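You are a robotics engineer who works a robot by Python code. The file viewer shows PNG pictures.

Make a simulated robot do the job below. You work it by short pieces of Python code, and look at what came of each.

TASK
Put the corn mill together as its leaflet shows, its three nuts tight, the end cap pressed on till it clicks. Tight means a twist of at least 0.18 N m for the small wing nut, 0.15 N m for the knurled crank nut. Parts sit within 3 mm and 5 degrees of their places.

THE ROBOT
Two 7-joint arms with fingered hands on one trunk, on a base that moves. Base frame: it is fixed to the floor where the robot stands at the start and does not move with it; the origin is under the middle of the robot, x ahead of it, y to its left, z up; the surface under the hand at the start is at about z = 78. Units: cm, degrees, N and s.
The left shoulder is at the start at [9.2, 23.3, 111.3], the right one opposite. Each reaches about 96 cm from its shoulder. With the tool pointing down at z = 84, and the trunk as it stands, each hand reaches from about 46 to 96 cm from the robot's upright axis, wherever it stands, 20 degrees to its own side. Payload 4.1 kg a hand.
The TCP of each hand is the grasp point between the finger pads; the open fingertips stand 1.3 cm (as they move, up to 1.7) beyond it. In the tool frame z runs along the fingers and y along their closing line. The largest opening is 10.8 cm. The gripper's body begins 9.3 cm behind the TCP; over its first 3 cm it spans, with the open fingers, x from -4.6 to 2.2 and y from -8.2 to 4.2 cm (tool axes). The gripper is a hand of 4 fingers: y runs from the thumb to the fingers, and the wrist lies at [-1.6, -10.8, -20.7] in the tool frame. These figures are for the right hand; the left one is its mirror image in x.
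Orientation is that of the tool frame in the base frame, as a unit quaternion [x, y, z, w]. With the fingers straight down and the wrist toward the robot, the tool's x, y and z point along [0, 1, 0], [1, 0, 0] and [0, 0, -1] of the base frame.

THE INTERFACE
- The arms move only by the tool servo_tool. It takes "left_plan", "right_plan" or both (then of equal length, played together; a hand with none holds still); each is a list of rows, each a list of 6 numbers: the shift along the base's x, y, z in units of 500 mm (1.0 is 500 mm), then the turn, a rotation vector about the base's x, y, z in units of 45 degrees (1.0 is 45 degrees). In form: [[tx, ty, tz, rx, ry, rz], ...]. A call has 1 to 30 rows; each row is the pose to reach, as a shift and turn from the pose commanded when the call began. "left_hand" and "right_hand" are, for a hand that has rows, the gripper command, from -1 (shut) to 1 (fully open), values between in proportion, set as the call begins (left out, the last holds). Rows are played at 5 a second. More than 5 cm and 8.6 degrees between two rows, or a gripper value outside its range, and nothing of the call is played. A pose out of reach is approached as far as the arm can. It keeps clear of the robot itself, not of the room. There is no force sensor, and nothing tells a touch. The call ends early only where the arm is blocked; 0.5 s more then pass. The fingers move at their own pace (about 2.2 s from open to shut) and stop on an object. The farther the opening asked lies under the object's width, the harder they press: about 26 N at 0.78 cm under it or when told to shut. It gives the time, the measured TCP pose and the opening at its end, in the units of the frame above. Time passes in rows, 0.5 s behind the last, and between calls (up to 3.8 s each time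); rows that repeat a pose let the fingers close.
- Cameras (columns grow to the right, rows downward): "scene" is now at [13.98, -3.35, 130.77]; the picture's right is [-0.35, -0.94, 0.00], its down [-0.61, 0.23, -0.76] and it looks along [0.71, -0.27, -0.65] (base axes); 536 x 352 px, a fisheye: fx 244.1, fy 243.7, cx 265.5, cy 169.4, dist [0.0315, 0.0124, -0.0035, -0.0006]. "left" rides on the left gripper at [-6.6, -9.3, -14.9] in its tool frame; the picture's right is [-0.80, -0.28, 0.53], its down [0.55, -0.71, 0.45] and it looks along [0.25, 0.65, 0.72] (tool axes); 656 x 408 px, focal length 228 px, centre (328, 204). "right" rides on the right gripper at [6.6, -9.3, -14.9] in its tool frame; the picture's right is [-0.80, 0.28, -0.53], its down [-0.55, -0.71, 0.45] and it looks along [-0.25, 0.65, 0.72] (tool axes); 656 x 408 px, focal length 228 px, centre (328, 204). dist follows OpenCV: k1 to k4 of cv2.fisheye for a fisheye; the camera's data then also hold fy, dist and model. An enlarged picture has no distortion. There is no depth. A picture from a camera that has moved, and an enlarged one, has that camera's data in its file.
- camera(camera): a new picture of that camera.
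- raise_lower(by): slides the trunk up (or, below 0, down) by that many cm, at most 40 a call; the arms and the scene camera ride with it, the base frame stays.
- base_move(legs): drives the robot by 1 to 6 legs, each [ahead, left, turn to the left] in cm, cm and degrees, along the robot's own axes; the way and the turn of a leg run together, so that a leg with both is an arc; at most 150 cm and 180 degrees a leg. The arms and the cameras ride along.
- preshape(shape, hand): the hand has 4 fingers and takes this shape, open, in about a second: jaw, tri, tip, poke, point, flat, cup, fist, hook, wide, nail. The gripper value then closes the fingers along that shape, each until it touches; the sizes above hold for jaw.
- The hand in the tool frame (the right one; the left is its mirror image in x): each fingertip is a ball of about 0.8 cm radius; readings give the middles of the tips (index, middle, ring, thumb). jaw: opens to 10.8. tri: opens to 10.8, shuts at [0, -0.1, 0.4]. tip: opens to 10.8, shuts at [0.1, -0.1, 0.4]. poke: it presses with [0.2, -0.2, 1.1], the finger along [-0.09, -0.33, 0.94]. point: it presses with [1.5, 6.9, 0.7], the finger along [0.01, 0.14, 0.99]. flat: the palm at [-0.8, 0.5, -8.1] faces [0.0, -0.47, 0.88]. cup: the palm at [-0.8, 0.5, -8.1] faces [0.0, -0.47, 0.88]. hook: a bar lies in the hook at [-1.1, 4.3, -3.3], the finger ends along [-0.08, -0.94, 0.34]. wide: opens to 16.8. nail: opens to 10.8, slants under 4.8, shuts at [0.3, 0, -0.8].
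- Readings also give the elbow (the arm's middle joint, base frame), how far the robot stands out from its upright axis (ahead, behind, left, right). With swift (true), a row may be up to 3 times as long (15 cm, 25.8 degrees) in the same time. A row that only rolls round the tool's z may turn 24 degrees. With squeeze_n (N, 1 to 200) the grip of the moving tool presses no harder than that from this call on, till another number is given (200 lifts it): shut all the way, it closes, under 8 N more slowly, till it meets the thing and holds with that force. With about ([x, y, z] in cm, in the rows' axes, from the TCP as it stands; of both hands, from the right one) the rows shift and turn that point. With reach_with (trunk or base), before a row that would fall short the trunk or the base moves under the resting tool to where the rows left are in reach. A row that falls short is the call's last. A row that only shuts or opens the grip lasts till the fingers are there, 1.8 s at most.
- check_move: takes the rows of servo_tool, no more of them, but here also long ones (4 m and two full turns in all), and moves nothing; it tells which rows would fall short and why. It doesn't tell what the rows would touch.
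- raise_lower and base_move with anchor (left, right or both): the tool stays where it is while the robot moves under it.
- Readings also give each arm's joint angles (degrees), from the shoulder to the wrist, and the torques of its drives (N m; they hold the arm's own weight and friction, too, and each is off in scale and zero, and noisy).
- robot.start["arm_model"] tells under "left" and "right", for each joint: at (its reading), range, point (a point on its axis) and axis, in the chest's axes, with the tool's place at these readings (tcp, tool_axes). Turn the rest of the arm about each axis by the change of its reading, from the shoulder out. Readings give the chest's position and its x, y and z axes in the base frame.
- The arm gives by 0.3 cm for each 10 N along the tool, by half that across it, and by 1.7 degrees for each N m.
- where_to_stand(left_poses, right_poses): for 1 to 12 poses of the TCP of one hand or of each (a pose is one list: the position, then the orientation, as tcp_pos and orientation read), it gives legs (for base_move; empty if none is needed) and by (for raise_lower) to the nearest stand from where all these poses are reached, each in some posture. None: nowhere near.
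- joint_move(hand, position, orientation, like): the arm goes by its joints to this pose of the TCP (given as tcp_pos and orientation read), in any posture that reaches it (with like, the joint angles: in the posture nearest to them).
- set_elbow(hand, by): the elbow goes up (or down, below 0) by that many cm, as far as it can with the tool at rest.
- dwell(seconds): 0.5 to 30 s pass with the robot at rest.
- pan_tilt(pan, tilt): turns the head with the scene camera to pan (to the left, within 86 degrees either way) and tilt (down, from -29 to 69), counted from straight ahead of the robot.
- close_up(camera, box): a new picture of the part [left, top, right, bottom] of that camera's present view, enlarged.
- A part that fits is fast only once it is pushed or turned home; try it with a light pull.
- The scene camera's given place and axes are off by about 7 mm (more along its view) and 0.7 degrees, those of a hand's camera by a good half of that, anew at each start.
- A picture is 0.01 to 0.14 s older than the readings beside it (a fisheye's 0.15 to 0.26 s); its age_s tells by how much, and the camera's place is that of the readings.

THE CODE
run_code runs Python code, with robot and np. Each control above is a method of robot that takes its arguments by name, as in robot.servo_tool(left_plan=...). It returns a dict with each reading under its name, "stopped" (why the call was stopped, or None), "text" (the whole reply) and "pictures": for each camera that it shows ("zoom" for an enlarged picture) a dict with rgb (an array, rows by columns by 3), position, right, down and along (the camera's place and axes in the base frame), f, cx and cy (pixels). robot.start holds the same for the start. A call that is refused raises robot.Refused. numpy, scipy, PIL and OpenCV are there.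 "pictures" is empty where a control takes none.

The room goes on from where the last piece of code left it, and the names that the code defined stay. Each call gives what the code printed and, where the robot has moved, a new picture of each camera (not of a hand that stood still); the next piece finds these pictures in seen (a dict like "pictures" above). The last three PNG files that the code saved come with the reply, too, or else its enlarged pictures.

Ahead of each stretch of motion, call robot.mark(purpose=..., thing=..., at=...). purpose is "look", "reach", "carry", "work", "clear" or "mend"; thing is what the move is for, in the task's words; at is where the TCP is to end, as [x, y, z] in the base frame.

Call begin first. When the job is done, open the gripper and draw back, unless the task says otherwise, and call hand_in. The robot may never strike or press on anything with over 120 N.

Request:
begin()

```text
The code runs in /workdir/runs/start0.
clock: 0.0
left_tcp_pos: [56.49, 8.04, 107.26]
left_orientation: [0.707, 0.707, 0.0, -0.001]
left_width: 10.77
left_shape: jaw
left_fingertips: [[-0.99, 6.01, 0.37], [1.07, 6.07, 0.42], [2.81, 6.26, 0.02], [0.7, -6.04, 0.11]]
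left_joint angles: [85.6, 51.2, -52.2, 130.0, 70.4, -105.1, 90.1]
left_joint torques: [20.52, 8.0, 8.32, -2.5, -1.77, 0.04, 0.25]
left_elbow: [42.47, 41.93, 116.37]
right_tcp_pos: [44.75, -36.32, 105.36]
right_orientation: [0.707, 0.707, -0.001, -0.001]
right_width: 10.76
right_shape: jaw
right_fingertips: [[0.9, 6.16, 0.37], [-1.02, 6.26, 0.43], [-2.81, 6.17, 0.01], [-0.68, -6.13, 0.19]]
right_joint angles: [23.9, 90.6, 12.1, 123.3, -93.2, 89.6, -140.2]
right_joint torques: [7.56, 15.95, 3.95, -3.87, 0.23, -0.88, 0.18]
right_elbow: [15.1, -61.53, 112.49]
trunk travel left (down, up): [-60.0, 34.0]
robot x, y, heading: [-0.2, -0.27, 0.3]
stands out: [64.7, 28.9, 49.2, 68.9]
chest position: [0.31, -0.18, 109.29]
chest axes: [[1.0, 0.0, -0.0034], [0.0, 1.0, 0.0012], [0.0034, -0.0012, 1.0]]
head pan, tilt: [-20.5, 40.1]
at 0 s; pictures: scene, right, left
```

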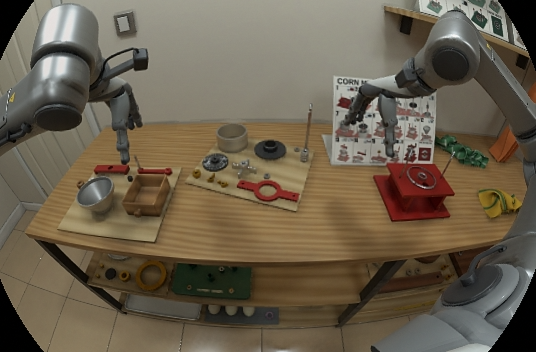

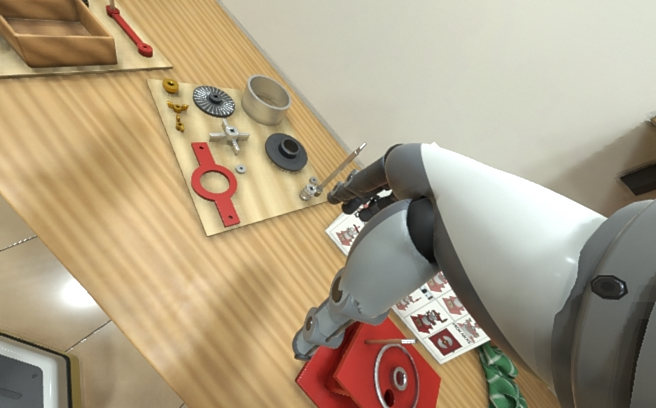

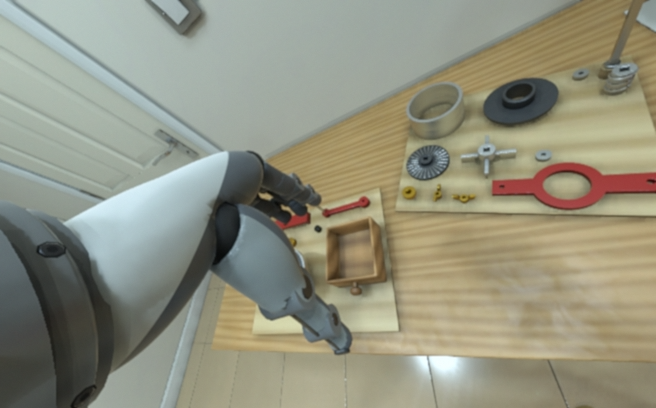

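```python
from PIL import Image
import cv2, json
print(robot.start.keys())
print(json.dumps(robot.start["arm_model"], default=str)[:3000])
def save(p, name):
    Image.fromarray(p['rgb']).save(name)
def zoom(cam, box, name=None):
    r = robot.close_up(camera=cam, box=box)
    p = r['pictures']['zoom']
    if name: save(p, name)
    return p
p=zoom('scene',[325,70,445,170],'a.png'); print({k:(v if k!='rgb' else v.shape) for k,v in p.items()})
p=zoom('scene',[180,95,320,215],'b.png')
p=zoom('scene',[55,145,190,245],'c.png')
```

```text
dict_keys(['stopped', 'text', 'clock', 'left_tcp_pos', 'left_orientation', 'left_width', 'left_shape', 'left_fingertips', 'left_joint angles', 'left_joint torques', 'left_elbow', 'right_tcp_pos', 'right_orientation', 'right_width', 'right_shape', 'right_fingertips', 'right_joint angles', 'right_joint torques', 'right_elbow', 'trunk travel left (down, up)', 'robot x, y, heading', 'stands out', 'chest position', 'chest axes', 'head pan, tilt', 'pictures', 'arm_model'])
{"left": {"at": [85.62, 51.21, -52.15, 130.01, 70.45, -105.1, 90.06], "range": [[-66.0, 170.0], [-23.0, 147.0], [-147.0, 147.0], [2.0, 144.0], [-164.0, 164.0], [-115.0, 115.0], [-172.0, 172.0]], "point": [[6.63, 16.7, 0.03], [8.8, 23.47, 1.95], [18.28, 29.82, 3.18], [41.96, 42.14, 7.19], [43.26, 31.67, 10.38], [44.88, 10.01, 19.0], [48.22, 10.0, 14.62]], "axis": [[0.001, -0.9557, -0.2944], [0.0732, -0.2935, 0.9532], [-0.826, -0.5534, -0.107], [0.2851, -0.2465, -0.9262], [0.1587, 0.9652, -0.208], [-0.7953, 0.0001, -0.6062], [-0.6062, 0.0013, 0.7953]], "slides": [false, false, false, false, false, false, false], "tcp": [55.82, 8.35, -1.64], "tool_axes": [[0.0, 1.0, -0.0016], [1.0, 0.0, 0.0055], [0.0055, -0.0016, -1.0]]}, "right": {"at": [23.85, 90.63, 12.11, 123.31, -93.17, 89.64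, -140.15], "range": [[-66.0, 170.0], [-23.0, 147.0], [-147.0, 147.0], [2.0, 144.0], [-164.0, 164.0], [-115.0, 115.0], [-172.0, 172.0]], "point": [[6.63, -16.43, 0.07], [7.51, -23.74, 0.26], [8.83, -35.14, 0.67], [14.48, -61.38, 3.44], [22.68, -57.03, 9.39], [33.16, -37.64, 17.17], [36.49, -37.64, 12.79]], "axis": [[-0.001, -0.955, 0.2967], [-0.9133, -0.12, -0.3892], [0.1151, -0.9927, 0.0358], [-0.5735, -0.037, 0.8184], [0.6146, 0.6411, 0.4597], [-0.5091, 0.7675, -0.3896], [0.6064, -0.0015, -0.7952]], "slides": [false, false, false, false, false, false, false], "tcp": [44.1, -36.05, -3.47], "tool_axes": [[0.0005, 1.0, -0.0015], [1.0, -0.0005, 0.0057], [0.0057, -0.0015, -1.0]]}}
{'position': array([ 13.98,  -3.35, 130.77]), 'right': array([-0.3509, -0.9364,  0.    ]), 'down': array([-0.6061,  0.2271, -0.7622]), 'along': array([ 0.7138, -0.2675, -0.6473]), 'f': 778.2, 'cx': -193.3, 'cy': 468.9, 'age_s': 0.24, 'rgb': (536, 536, 3)}
at 0 s; pictures: a.png, b.png, c.png
```

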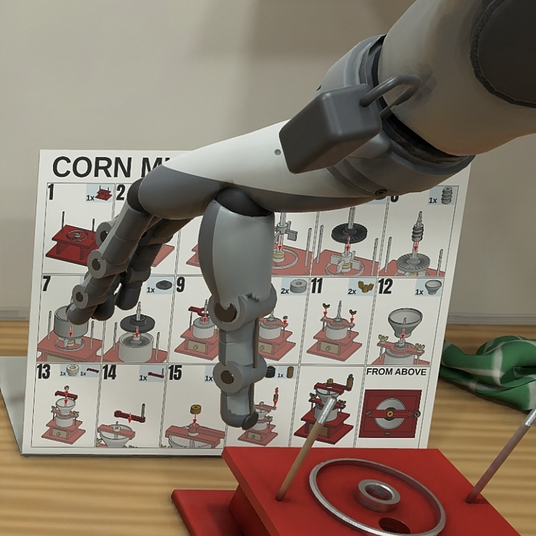

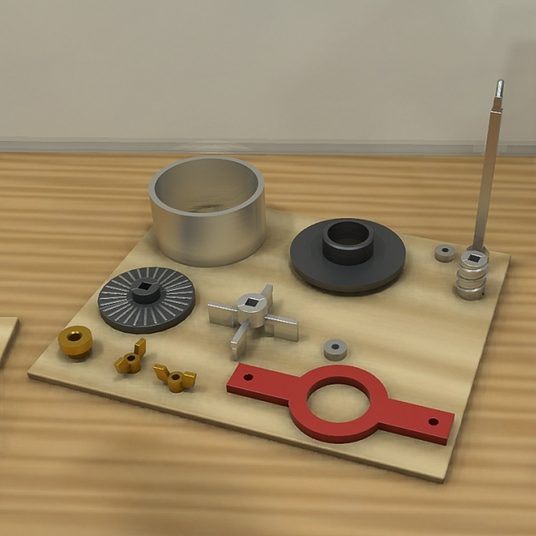

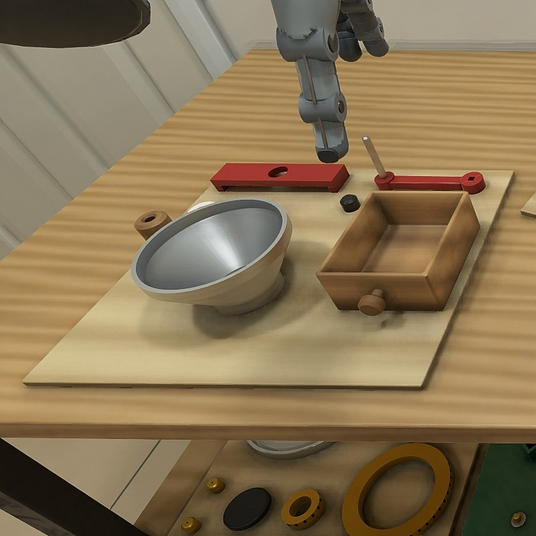

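```python
p=zoom('scene',[330,95,390,170],'a.png')
p=zoom('scene',[380,95,440,170],'b.png')
p=zoom('scene',[365,140,465,230],'c.png')
for k in ['scene','left','right']:
    q=robot.start['pictures'][k]; print(k,{a:(v if a!='rgb' else v.shape) for a,v in q.items()})
```

```text
scene {'position': array([ 13.98,  -3.35, 130.77]), 'right': array([-0.3509, -0.9364,  0.    ]), 'down': array([-0.6061,  0.2271, -0.7622]), 'along': array([ 0.7138, -0.2675, -0.6473]), 'f': 244.1, 'cx': 265.5, 'cy': 169.4, 'fy': 243.7, 'dist': array([ 0.0315,  0.0124, -0.0035, -0.0006]), 'model': 'fisheye', 'age_s': 0.24, 'rgb': (352, 536, 3)}
left {'position': array([ 47.17,   1.5 , 122.11]), 'right': array([-0.2841, -0.7974, -0.5324]), 'down': array([-0.7058,  0.5498, -0.4467]), 'along': array([ 0.6489,  0.2489, -0.719 ]), 'f': 227.9, 'cx': 328.0, 'cy': 204.0, 'age_s': 0.027, 'rgb': (408, 656, 3)}
right {'position': array([ 35.5 , -29.63, 120.18]), 'right': array([ 0.2835, -0.7986,  0.5309]), 'down': array([-0.7073, -0.5479, -0.4466]), 'along': array([ 0.6475, -0.249 , -0.7202]), 'f': 227.9, 'cx': 328.0, 'cy': 204.0, 'age_s': 0.031, 'rgb': (408, 656, 3)}
at 0 s; pictures: a.png, b.png, c.png
```

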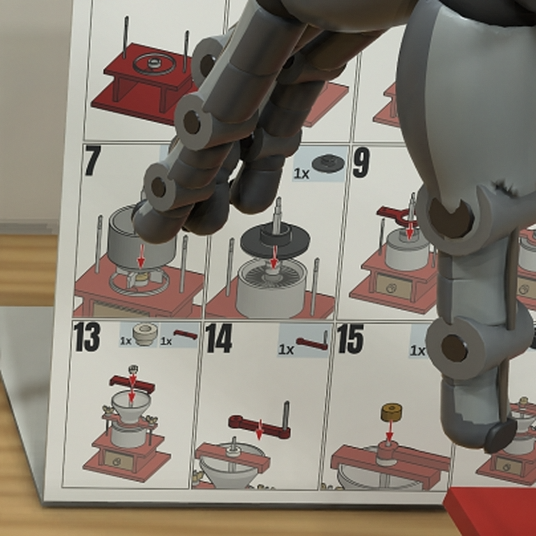

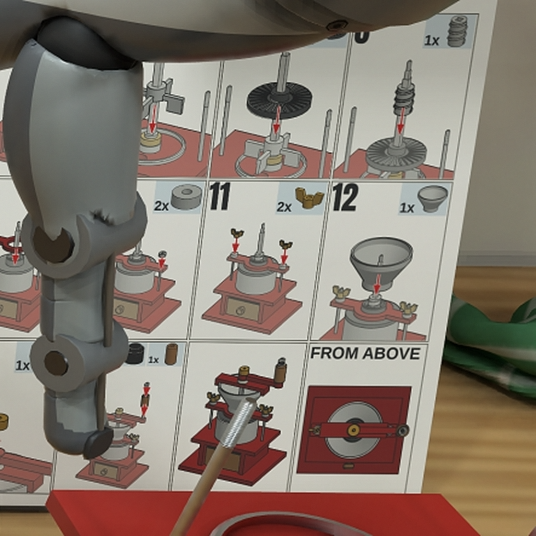

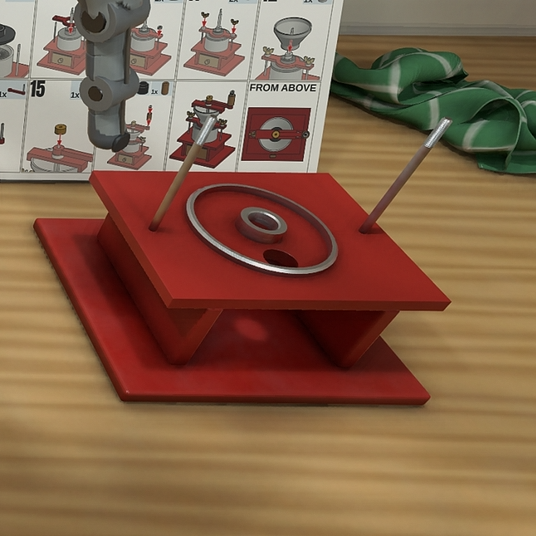

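```python
from scipy.spatial.transform import Rotation as Rot
def ray(p,u,v):
    if p.get('model')=='fisheye':
        K=np.array([[p['f'],0,p['cx']],[0,p['fy'],p['cy']],[0,0,1]])
        x,y=cv2.fisheye.undistortPoints(np.array([[[u,v]]],float),K,np.array(p['dist']))[0,0]
    else:
        x=(u-p['cx'])/p['f']; y=(v-p['cy'])/p['f']
    d=np.array(p['along'])+x*np.array(p['right'])+y*np.array(p['down'])
    return np.array(p['position'],float), d/np.linalg.norm(d)
def onz(p,u,v,z):
    o,d=ray(p,u,v); return o+d*(z-o[2])/d[2]
def proj(p,P):
    P=np.atleast_2d(np.array(P,float))-p['position']
    c=np.stack([P@p['right'],P@p['down'],P@p['along']],1)
    if p.get('model')=='fisheye':
        K=np.array([[p['f'],0,p['cx']],[0,p['fy'],p['cy']],[0,0,1]])
        return cv2.fisheye.distortPoints((c[:,:2]/c[:,2:])[None],K,np.array(p['dist']))[0]
    return np.stack([p['cx']+p['f']*c[:,0]/c[:,2],p['cy']+p['f']*c[:,1]/c[:,2]],1)
def tri(obs):
    A=np.zeros((3,3));b=np.zeros(3);rs=[]
    for p,u,v in obs:
        o,d=ray(p,u,v);M=np.eye(3)-np.outer(d,d);A+=M;b+=M@o;rs.append((o,M))
    X=np.linalg.solve(A,b)
    return X,[round(float(np.linalg.norm(M@(X-o))),2) for o,M in rs]
np.set_printoptions(precision=2,suppress=True,linewidth=160)
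S0=robot.start['pictures']['scene'];L0=robot.start['pictures']['left'];R0=robot.start['pictures']['right']
for n,(u,v),z in [('mill',(421,176),87),('millbase FL',(391,220),79),('millbase FR',(450,217),79),('leafBL',(333,164),78),('leafBR',(434,164),78),('drawer',(148,192),83),('hopper',(96,192),83),('crank',(153,171),80),('bridge',(110,169),80),('chamber',(232,135),82),('upper',(270,148),80),('lower',(215,162),80),('clamp',(267,191),79),('spindle',(306,155),80),('tablefront',(250,262),78),('tablefrontL',(100,250),78),('back',(250,122),78)]:
    print(n,onz(S0,u,v,z))
print(tri([(S0,267,191),(L0,567,185),(R0,214,183)]))
print(tri([(S0,215,161),(L0,426,160),(R0,214,99)]))
print(tri([(S0,421,176),(R0,400,378)]))
```

```text
mill [ 42.7  -64.73  87.  ]
millbase FL [ 37.68 -50.37  79.  ]
millbase FR [ 29.14 -70.82  79.  ]
leafBL [ 66.6  -48.39  78.  ]
leafBR [ 51.51 -89.88  78.  ]
drawer [69.13 12.58 83.  ]
hopper [75.07 30.74 83.  ]
crank [82.62 11.84 80.  ]
bridge [90.21 29.05 80.  ]
chamber [ 90.89 -18.74  82.  ]
upper [ 80.54 -30.02  80.  ]
lower [79.58 -9.71 80.  ]
clamp [ 61.61 -21.67  79.  ]
spindle [ 72.29 -40.29  80.  ]
tablefront [41.52 -9.73 78.  ]
tablefrontL [56.05 29.4  78.  ]
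back [104.81 -30.1   78.  ]
(array([ 61.11, -20.98,  78.96]), [0.71, 0.54, 0.63])
(array([79.09, -8.9 , 80.21]), [0.96, 0.74, 0.69])
(array([ 42.63, -63.97,  87.21]), [0.34, 0.34])
at 0 s; pictures: none, as the robot has not moved
```

```python
import pickle, os
PICS={}
STATE=dict(robot.start)
def keep(name,p,cam):
    q=dict(p); q['cam']=cam; q['state']={k:v for k,v in STATE.items() if k not in('pictures','text','arm_model')}
    PICS[name]=q; return q
def Z(cam,box,name,show=True):
    r=robot.close_up(camera=cam,box=[int(round(x)) for x in box]); p=keep(name,r['pictures']['zoom'],cam)
    if show: save(p,name+'.png')
    return p
keep('S0',S0,'scene');keep('L0',L0,'left');keep('R0',R0,'right')
for cam,box,name in [('left',[240,170,400,310],'l0a'),('left',[390,70,570,220],'l0b'),('right',[150,60,380,250],'r0a')]:
    p=Z(cam,box,name); print(name,p['f'],p['cx'],p['cy'],p['rgb'].shape)
```

```text
l0a 664.1 351.3 99.1 (408, 656, 3)
l0b 619.8 -85.4 364.5 (408, 656, 3)
r0a 489.4 463.3 309.2 (408, 656, 3)
at 0 s; pictures: l0a.png, l0b.png, r0a.png
```

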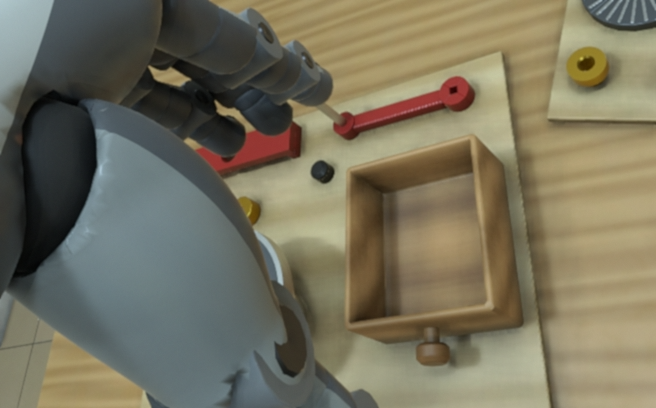

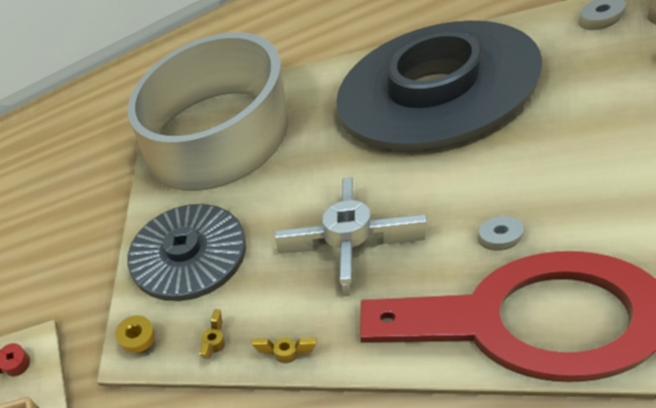

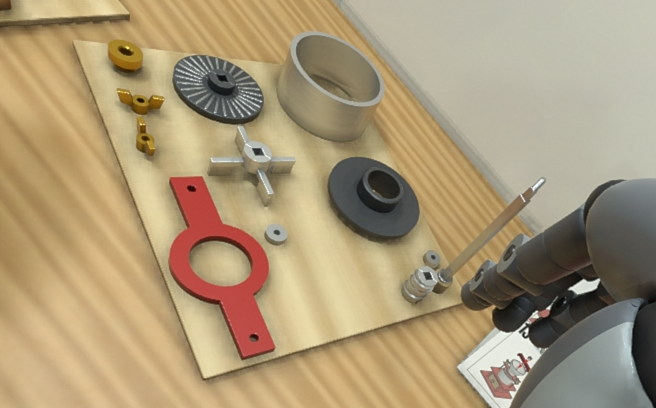

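```python
for cam,box,name in [('scene',[70,155,130,215],'s0_hop'),('scene',[115,150,180,218],'s0_drw'),('left',[265,195,345,275],'l0c')]:
    p=Z(cam,box,name); print(name,p['f'],p['cx'],p['cy'],p['rgb'].shape)
for cam,box,name in [('scene',[185,145,245,205],'s0_b1'),('scene',[210,110,270,170],'s0_b2'),('scene',[250,98,320,168],'s0_b3'),('scene',[232,155,302,210],'s0_b4'),('scene',[370,145,460,225],'s0_mill'),('right',[290,300,450,408],'r0_mill'),('right',[280,135,380,210],'r0_sp'),('right',[150,65,250,150],'r0_b1'),('right',[235,65,320,180],'r0_b2'),('left',[560,0,656,110],'l0_sp'),('left',[395,130,520,210],'l0_b1')]:
    p=Z(cam,box,name,False); save(p,'/tmp/'+name+'.png');print(name,p['f'],p['cx'],p['cy'],p['rgb'].shape)
print(os.getcwd())
```

```text
s0_hop 1356.3 1366.8 158.1 (536, 536, 3)
s0_drw 1566.8 1106.2 159.8 (536, 536, 3)
l0c 1162.2 445.3 45.9 (408, 656, 3)
s0_b1 1999.5 695.1 219.3 (536, 536, 3)
s0_b2 1999.5 484.3 517.4 (536, 536, 3)
s0_b3 1788.3 118.1 545.8 (536, 536, 3)
s0_b4 1841.7 256.5 167.2 (536, 536, 3)
s0_mill 969.3 -440.1 188.4 (536, 536, 3)
r0_mill 860.9 169.3 -362.7 (408, 656, 3)
r0_sp 1239.7 317.1 375.4 (408, 656, 3)
r0_b1 1093.9 942.4 667.2 (408, 656, 3)
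r0_b2 808.5 507.2 493.1 (408, 656, 3)
l0_sp 845.2 -560.6 756.7 (408, 656, 3)
l0_b1 1162.2 -332.4 377.4 (408, 656, 3)
/workdir/runs/start0
at 0 s; pictures: r0_b2.png, l0_sp.png, l0_b1.png
```

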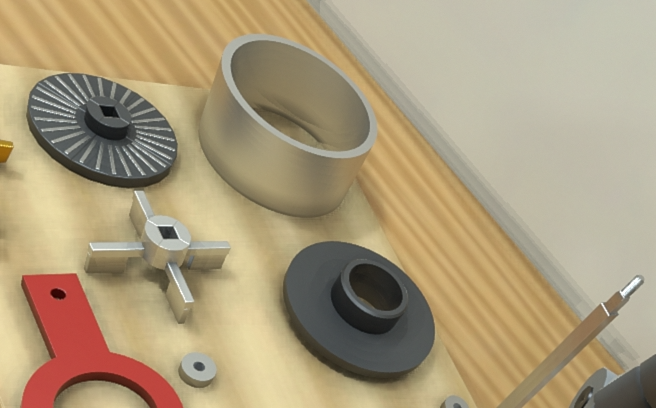

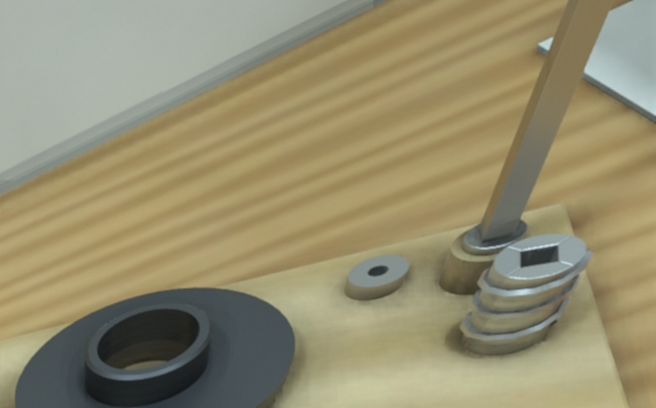

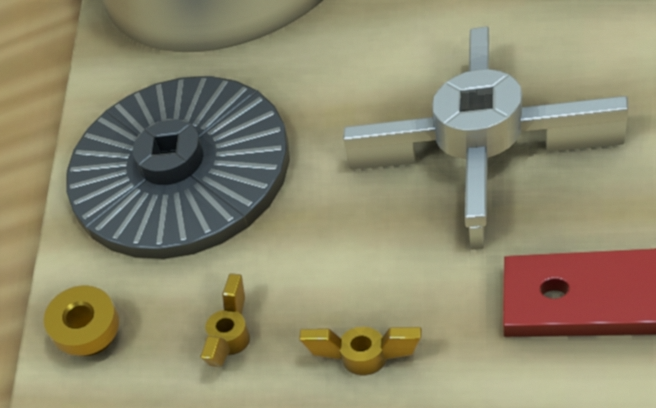

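View /workdir/runs/start0/s0_hop.png

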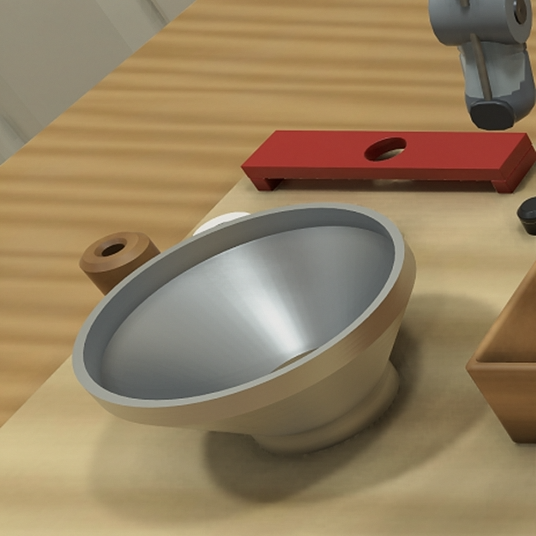

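View /workdir/runs/start0/s0_drw.png

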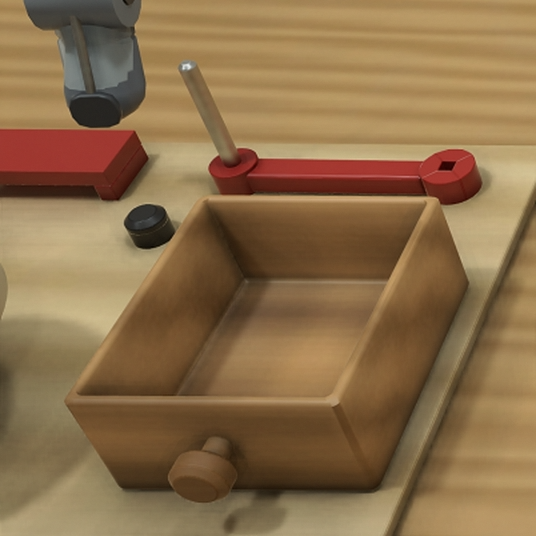

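View /workdir/runs/start0/l0c.png

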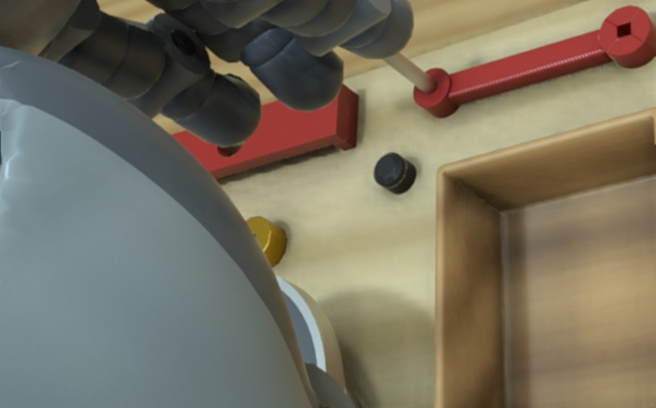

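View /tmp/s0_b1.png

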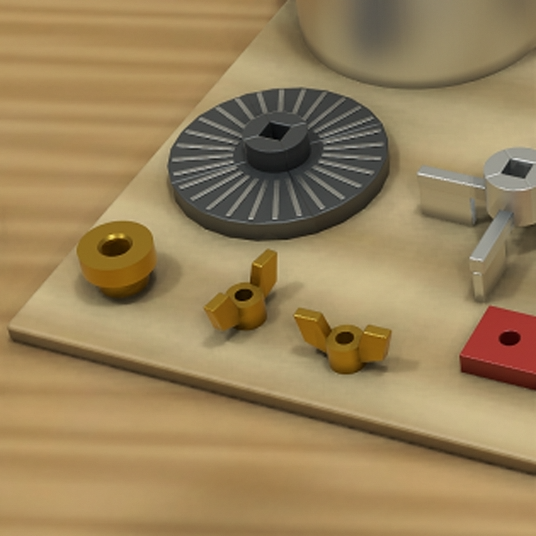

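View /tmp/s0_b3.png

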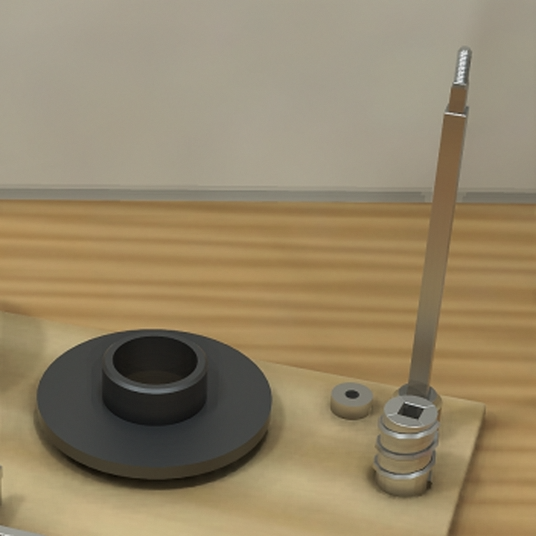

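View /tmp/s0_mill.png

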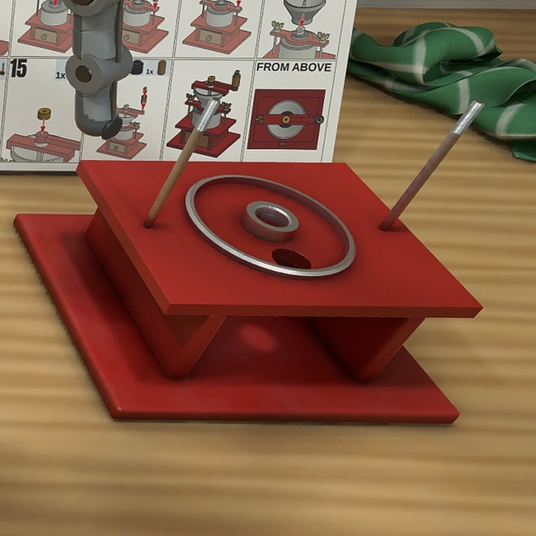

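View /tmp/r0_mill.png

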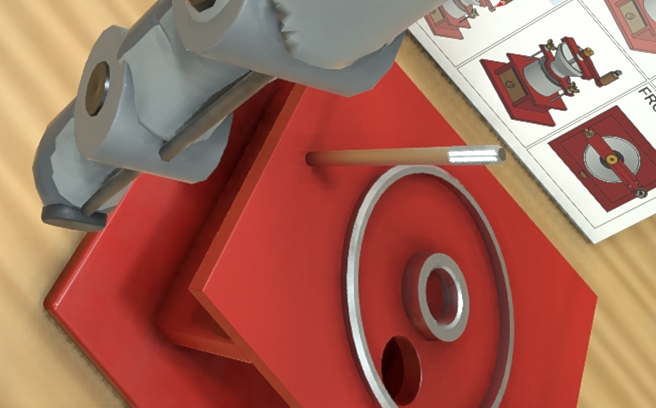

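```python
E=[onz(S0,*uv,78) for uv in [(27,234),(100,248),(170,257),(250,262),(350,262),(440,255)]]
E=np.array(E);print(E)
A=np.polyfit(E[:,1],E[:,0],1);print('table yaw',-np.degrees(np.arctan(A[0])),A)
for z in (20,30,40): print('base corner',z,onz(R0,66,357,z),onz(R0,0,335,z),onz(R0,82,405,z))
print('leg foot',onz(S0,340,325,0),'shelf edge',[onz(S0,300,304,z) for z in (20,30,40)])
AM=robot.start['arm_model']
def fk(hand,q,full=False):
    m=AM[hand];R=np.eye(3);t=np.zeros(3);pts=[];axs=[]
    for i in range(7):
        a=np.array(m['axis'][i]);a=a/np.linalg.norm(a);p=np.array(m['point'][i])
        pts.append(R@p+t);axs.append(R@a)
        Ri=Rot.from_rotvec(a*np.radians(q[i]-m['at'][i])).as_matrix()
        t=R@(p-Ri@p)+t;R=R@Ri
    P=R@np.array(m['tcp'])+t;Rt=R@np.array(m['tool_axes']).T
    return (P,Rt,np.array(pts),np.array(axs)) if full else (P,Rt)
C=np.array(STATE['chest position']);CA=np.array(STATE['chest axes']).T
for h in('left','right'):
    P,R=fk(h,STATE[h+'_joint angles']);print(C+CA@P,Rot.from_matrix(CA@R).as_quat())
```

```text
[[ 68.85  61.35  78.  ]
 [ 56.75  29.46  78.  ]
 [ 48.85   9.04  78.  ]
 [ 41.52  -9.73  78.  ]
 [ 32.16 -32.2   78.  ]
 [ 21.49 -57.14  78.  ]]
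table yaw -21.753060034937338 [ 0.4  44.89]
base corner 20 [ 26.08 -11.12  20.  ] [25.89  4.06 20.  ] [ 18.74 -21.92  20.  ]
base corner 30 [ 27.02 -12.97  30.  ] [26.85  0.69 30.  ] [ 20.41 -22.69  30.  ]
base corner 40 [ 27.96 -14.81  40.  ] [27.8  -2.67 40.  ] [ 22.08 -23.46  40.  ]
leg foot [ 28.03 -49.77   0.  ] shelf edge [array([ 42.56, -30.71,  20.  ]), array([ 39.98, -28.24,  30.  ]), array([ 37.4 , -25.77,  40.  ])]
[ 56.14   8.18 107.43] [0.71 0.71 0.   0.  ]
[ 44.43 -36.21 105.65] [0.71 0.71 0.   0.  ]
at 0 s; pictures: none, as the robot has not moved
```

```python
from scipy.optimize import least_squares
TY=np.radians(-21.5)
U=np.array([np.cos(TY),np.sin(TY),0]);V=np.array([-np.sin(TY),np.cos(TY),0]);W=np.array([0,0,1.])
def T2B(u,v,z): return u*U+v*V+z*W
def B2T(P): P=np.array(P,float); return np.stack([P@U,P@V,P@W],-1)
def Rz(a): return Rot.from_euler('z',a,degrees=True).as_matrix()
R_DOWN=np.array([[0,1,0],[1,0,0],[0,0,-1.]]).T
def tool(hand,yaw,lean=0,pitch=0):
    # yaw: heading of tool y in the table frame; lean: about tool y, index side up; pitch: about tool x, + lowers wrist
    s=1 if hand=='right' else -1
    R=Rz(np.degrees(TY)+yaw)@R_DOWN
    return R@Rot.from_euler('x',-pitch,degrees=True).as_matrix()@Rot.from_euler('y',s*lean,degrees=True).as_matrix()
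print(tool('right',21.5,30).T, tool('left',21.5,30).T, tool('left',21.5,0,20).T)
def ik(hand,P,R,C,CA,q0=None,w=0.002):
    m=AM[hand];lo,hi=np.array(m['range']).T;lo=lo+3;hi=hi-3
    Pl=CA.T@(P-C);Rl=CA.T@R
    q=np.clip(np.array(m['at'] if q0 is None else q0,float),lo,hi)
    for it in range(60):
        p,r,pts,axs=fk(hand,q,True)
        e=np.r_[Pl-p,20*Rot.from_matrix(Rl@r.T).as_rotvec()]
        if np.linalg.norm(e)<0.03: break
        J=np.vstack([np.cross(axs,p-pts).T,20*axs.T])
        free=np.ones(7,bool)
        for k in range(3):
            Jf=J*free
            dq=np.degrees(Jf.T@np.linalg.solve(Jf@Jf.T+1.0*np.eye(6),e))
            dq*=min(1,20/max(1e-9,abs(dq).max()))
            bad=((q+dq<lo)&(q<=lo+1e-6))|((q+dq>hi)&(q>=hi-1e-6))
            if not bad.any(): break
            free&=~bad
        q=np.clip(q+dq,lo,hi)
    return q,np.linalg.norm(e)
def yawrange(hand,P,C,CA,lean=0,y0=0):
    best=None
    seeds=[None,[60,50,-20,100,40,-60,40] if hand=='left' else [60,50,20,100,-40,60,-40]]
    out=[]
    for s in seeds:
        q,e=ik(hand,P,tool(hand,y0,lean),C,CA,s)
        if e>0.1: out.append(None);continue
        lim=[]
        for sg in(-1,1):
            qq=q;y=y0
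            while abs(y-y0)<200:
                q2,e=ik(hand,P,tool(hand,y+sg*10,lean),C,CA,qq)
                if e>0.1:break
                y+=sg*10;qq=q2
            lim.append(y)
        out.append(lim)
    return out
for (bu,bv,hd) in [(6,-10,0),(8,-8,-15),(9,-6,-25)]:
    Cc=T2B(bu,bv,109.3);CAc=Rz(-21.5+hd);print('stand',bu,bv,hd)
    for n,h,(u,v,z),y0 in [('mill','left',(63,-44,95),-50),('mill hi','left',(63,-44,108),-50),('mill','right',(63,-44,95),0),('mill hi','right',(63,-44,108),0),('handle','left',(68,68,83),40),('bridge','left',(73,60,81),30),('chamber','left',(91,16,83),0),('spindle','right',(82,-11,90),10),('spindle','left',(82,-11,90),-20)]:
        print('  ',n,h,yawrange(h,T2B(u,v,z),Cc,CAc,0,y0))
```

```text
[[ 0.    0.87  0.5 ]
 [ 1.    0.    0.  ]
 [ 0.    0.5  -0.87]] [[ 0.    0.87 -0.5 ]
 [ 1.    0.    0.  ]
 [ 0.   -0.5  -0.87]] [[ 0.    1.    0.  ]
 [ 0.94  0.    0.34]
 [ 0.34  0.   -0.94]]
stand 6 -10 0
   mill left [[-110, 20], [-110, 20]]
   mill hi left [[-100, 20], [-100, 20]]
   mill right [[-200, 20], [-200, 20]]
   mill hi right [[-170, 20], [-170, 20]]
   handle left [[-10, 120], [-10, 120]]
   bridge left [[-20, 120], [-20, 120]]
   chamber left [[-50, 70], [-50, 70]]
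   spindle right [[-80, 30], [-80, 30]]
   spindle left [[-100, 80], [-100, 80]]
stand 8 -8 -15
   mill left [[-150, 50], [-150, 50]]
   mill hi left [[-140, 40], [-140, 40]]
   mill right [[-200, 10], [-200, 10]]
   mill hi right [[-150, 10], [-150, 10]]
   handle left [[-30, 140], [-30, 140]]
   bridge left [[-50, 150], [-50, 150]]
   chamber left [[-90, 110], [-90, 110]]
   spindle right [[-60, 20], [-60, 20]]
   spindle left [[-150, 120], [-150, 120]]
stand 9 -6 -25
   mill left [[-170, 70], [-170, 70]]
   mill hi left [[-150, 60], [-150, 60]]
   mill right [[-200, 10], [-200, 10]]
   mill hi right [[-150, 10], [-150, 10]]
   handle left [[-40, 160], [-40, 160]]
   bridge left [[-60, 170], [-60, 170]]
   chamber left [[-120, 140], [-120, 140]]
   spindle right [[-50, 20], [-50, 20]]
   spindle left [[-220, 120], [-220, 120]]
at 0 s; pictures: none, as the robot has not moved
```

```python
LOG=[]
def upd(r):
    for k,v in r.items():
        if k not in('pictures',): STATE[k]=v
    if r.get('stopped'): print('STOPPED:',r['stopped'])
    return r
def st(h=None):
    for hh in ([h] if h else ['left','right']):
        print(hh,'T',B2T(STATE[hh+'_tcp_pos']),'w',STATE[hh+'_width'],STATE[hh+'_shape'],'q',STATE[hh+'_joint angles'])
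def base_to(u,v,hd,**kw):
    x,y,h=STATE['robot x, y, heading'];tg=T2B(u,v,0);th=np.radians(-21.5+hd-h)
    d=(Rz(-h)@(tg-np.array([x,y,0])))[:2]
    Vm=np.eye(2) if abs(th)<1e-4 else np.array([[np.sin(th),np.cos(th)-1],[1-np.cos(th),np.sin(th)]])/th
    a=np.linalg.solve(Vm,d)
    return upd(robot.base_move(legs=[[float(a[0]),float(a[1]),float(np.degrees(th))]],**kw))
robot.mark(purpose='look',thing='leaflet and corn mill',at=[float(x) for x in T2B(64.6,-14.9,107.3)])
r=base_to(8,-8,-15);print(r['text']);st()
```

```text
clock: 2.2
left_tcp_pos: [55.01, -36.95, 107.25]
left_orientation: [0.893, 0.451, 0.0, -0.001]
left_width: 10.77
left_shape: jaw
left_fingertips: [[-0.99, 6.01, 0.37], [1.07, 6.07, 0.42], [2.81, 6.26, 0.02], [0.7, -6.04, 0.11]]
left_joint angles: [85.6, 51.3, -52.1, 130.1, 70.6, -105.1, 90.0]
left_joint torques: [21.26, 7.38, 8.18, -2.65, -1.81, 0.02, 0.29]
left_elbow: [63.87, -1.15, 116.45]
right_tcp_pos: [19.27, -65.84, 105.55]
right_orientation: [0.893, 0.45, -0.001, -0.001]
right_width: 10.76
right_shape: jaw
right_fingertips: [[0.9, 6.16, 0.37], [-1.02, 6.26, 0.43], [-2.81, 6.17, 0.01], [-0.68, -6.13, 0.19]]
right_joint angles: [24.0, 90.7, 12.0, 123.4, -93.1, 89.6, -140.1]
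right_joint torques: [7.26, 15.07, 3.47, -4.03, 0.14, -0.86, 0.17]
right_elbow: [-19.87, -68.67, 112.42]
trunk travel left (down, up): [-60.0, 34.0]
robot x, y, heading: [5.07, -10.0, -36.3]
stands out: [64.7, 28.9, 49.4, 68.8]
chest position: [5.16, -10.45, 109.3]
chest axes: [[0.8044, -0.594, -0.0033], [0.594, 0.8044, 0.0004], [0.0024, -0.0022, 1.0]]
head pan, tilt: [-20.5, 40.1]
left T [ 64.72 -14.22 107.25] w 10.77 jaw q [85.6, 51.3, -52.1, 130.1, 70.6, -105.1, 90.0]
right T [ 42.06 -54.2  105.55] w 10.76 jaw q [24.0, 90.7, 12.0, 123.4, -93.1, 89.6, -140.1]
at 2 s; pictures: scene, right, left
```

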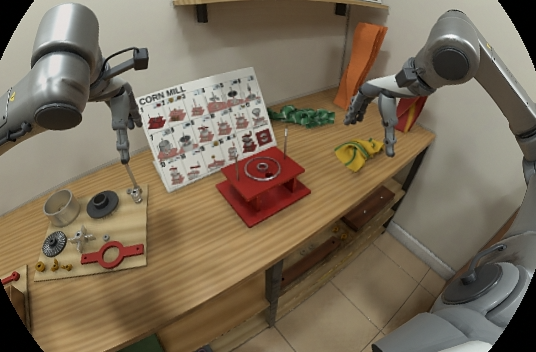

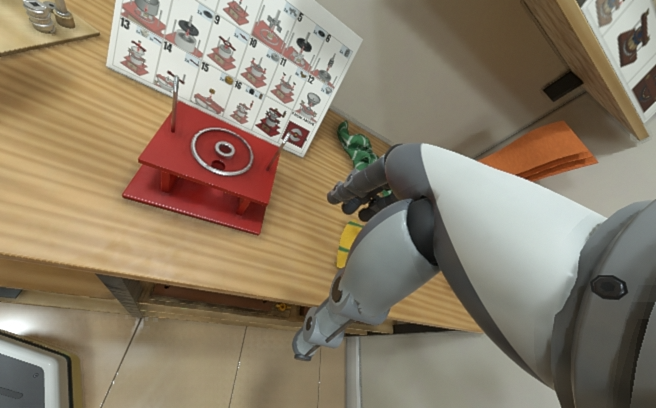

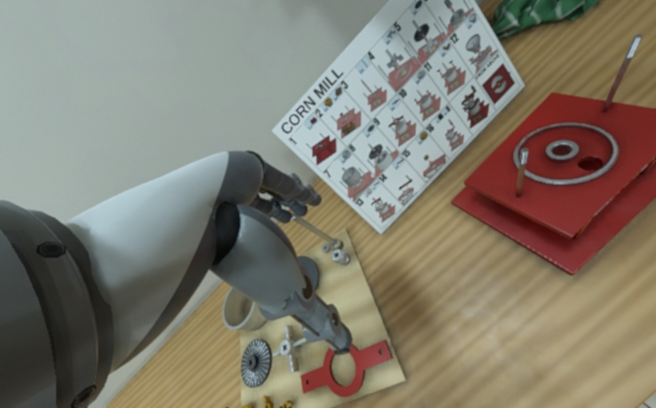

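```python
def grab(tag):
    out=[]
    for c in('scene','left','right'):
        p=robot.camera(camera=c)['pictures'][c];out.append(keep(c[0].upper()+tag,p,c))
    return out
S1,L1,R1=grab('1')
def big(p,name,s=2):
    im=Image.fromarray(p['rgb']);im.resize((im.width*s,im.height*s),Image.LANCZOS).save(name)
for i,box in enumerate([[140,90,192,142],[180,78,230,128],[218,68,268,118]]):
    p=Z('scene',box,'leaf%d'%i,False);big(p,'leaf%d.png'%i);print(p['f'])
```

```text
1999.5
1999.5
1999.5
at 2 s; pictures: leaf0.png, leaf1.png, leaf2.png
```

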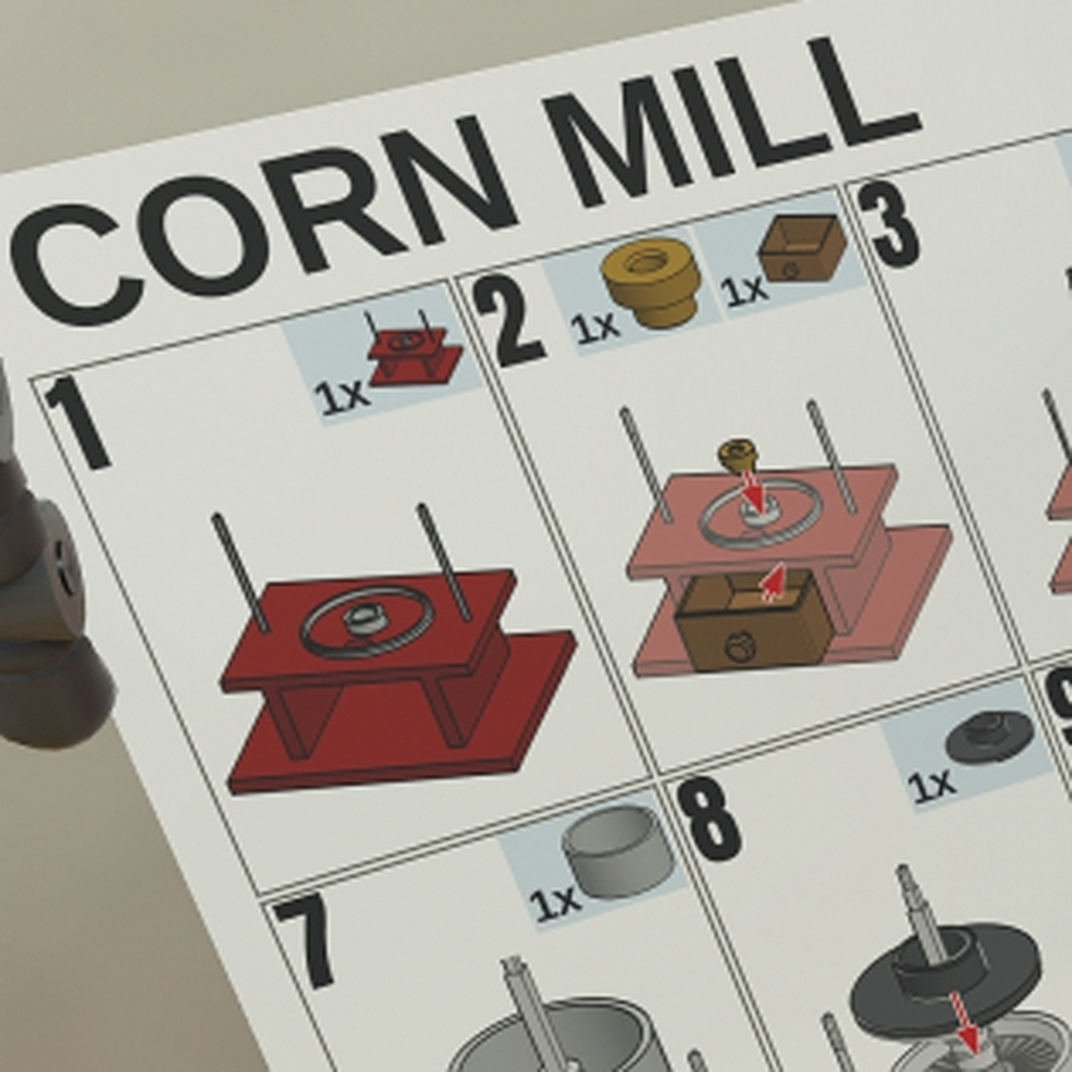

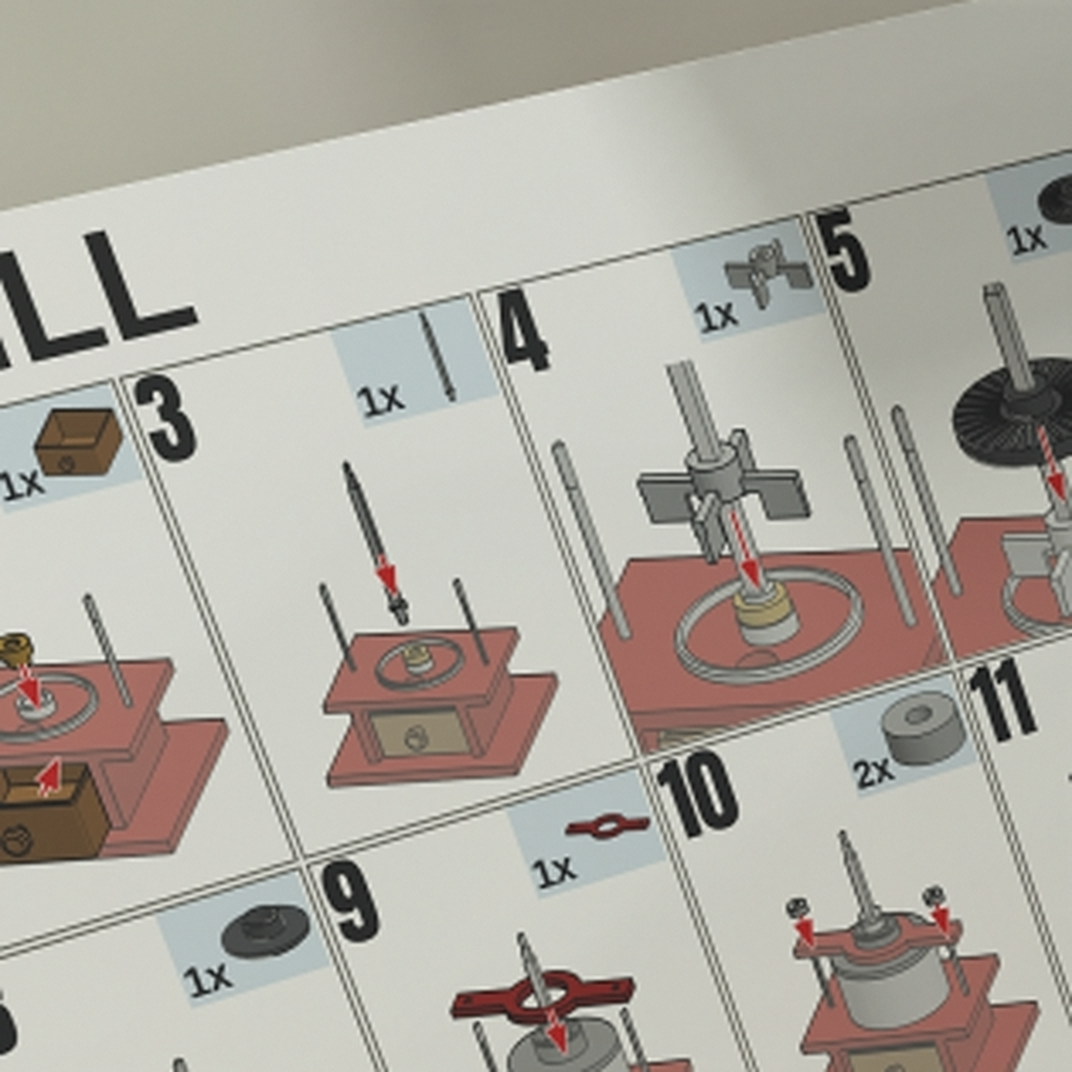

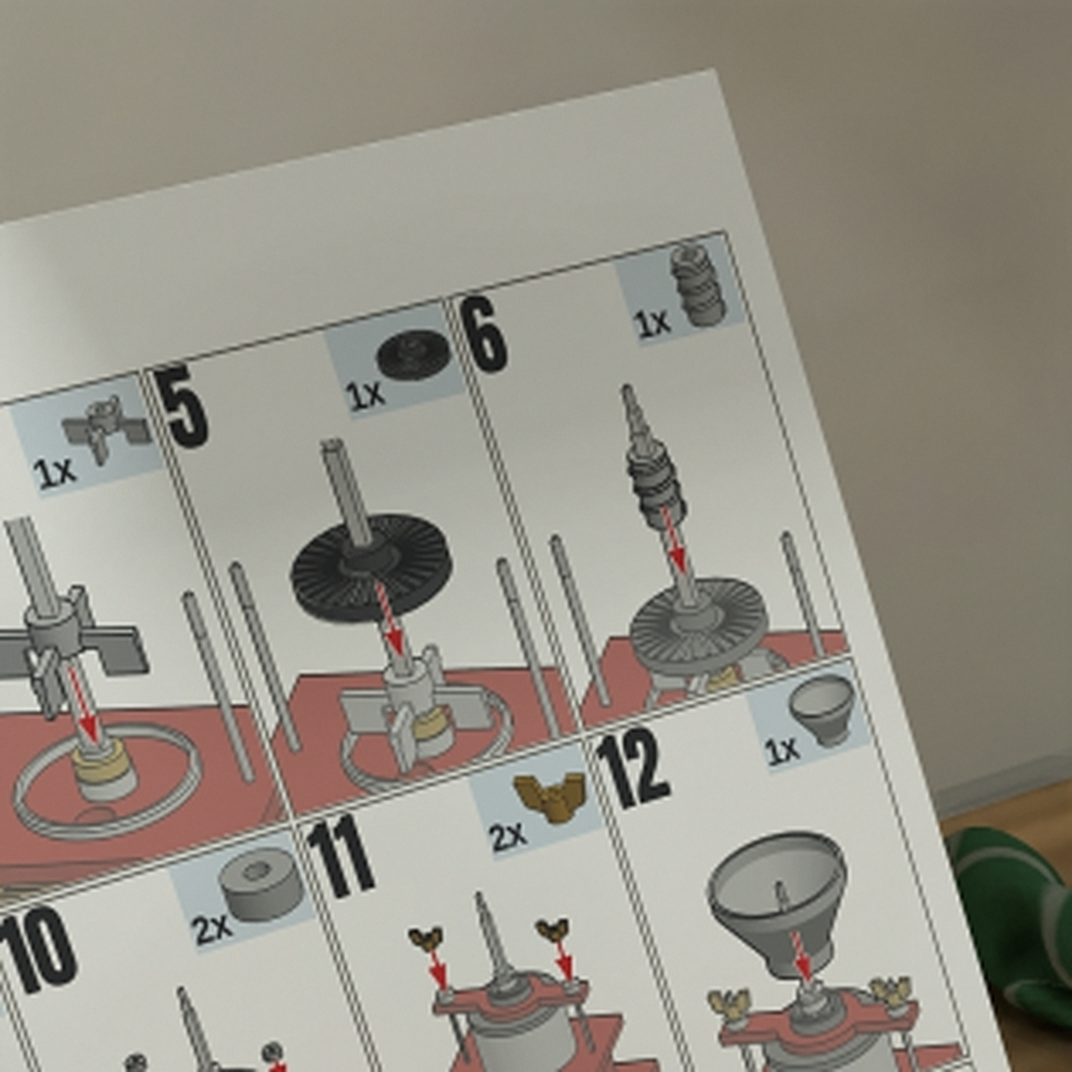

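```python
for i,box in enumerate([[153,138,205,192],[190,122,240,174],[228,108,278,158]]):
    p=Z('scene',box,'leaf%d'%(i+3),False);big(p,'leaf%d.png'%(i+3));print(p['f'])
```

```text
1999.5
1999.5
1999.5
at 2 s; pictures: leaf3.png, leaf4.png, leaf5.png
```

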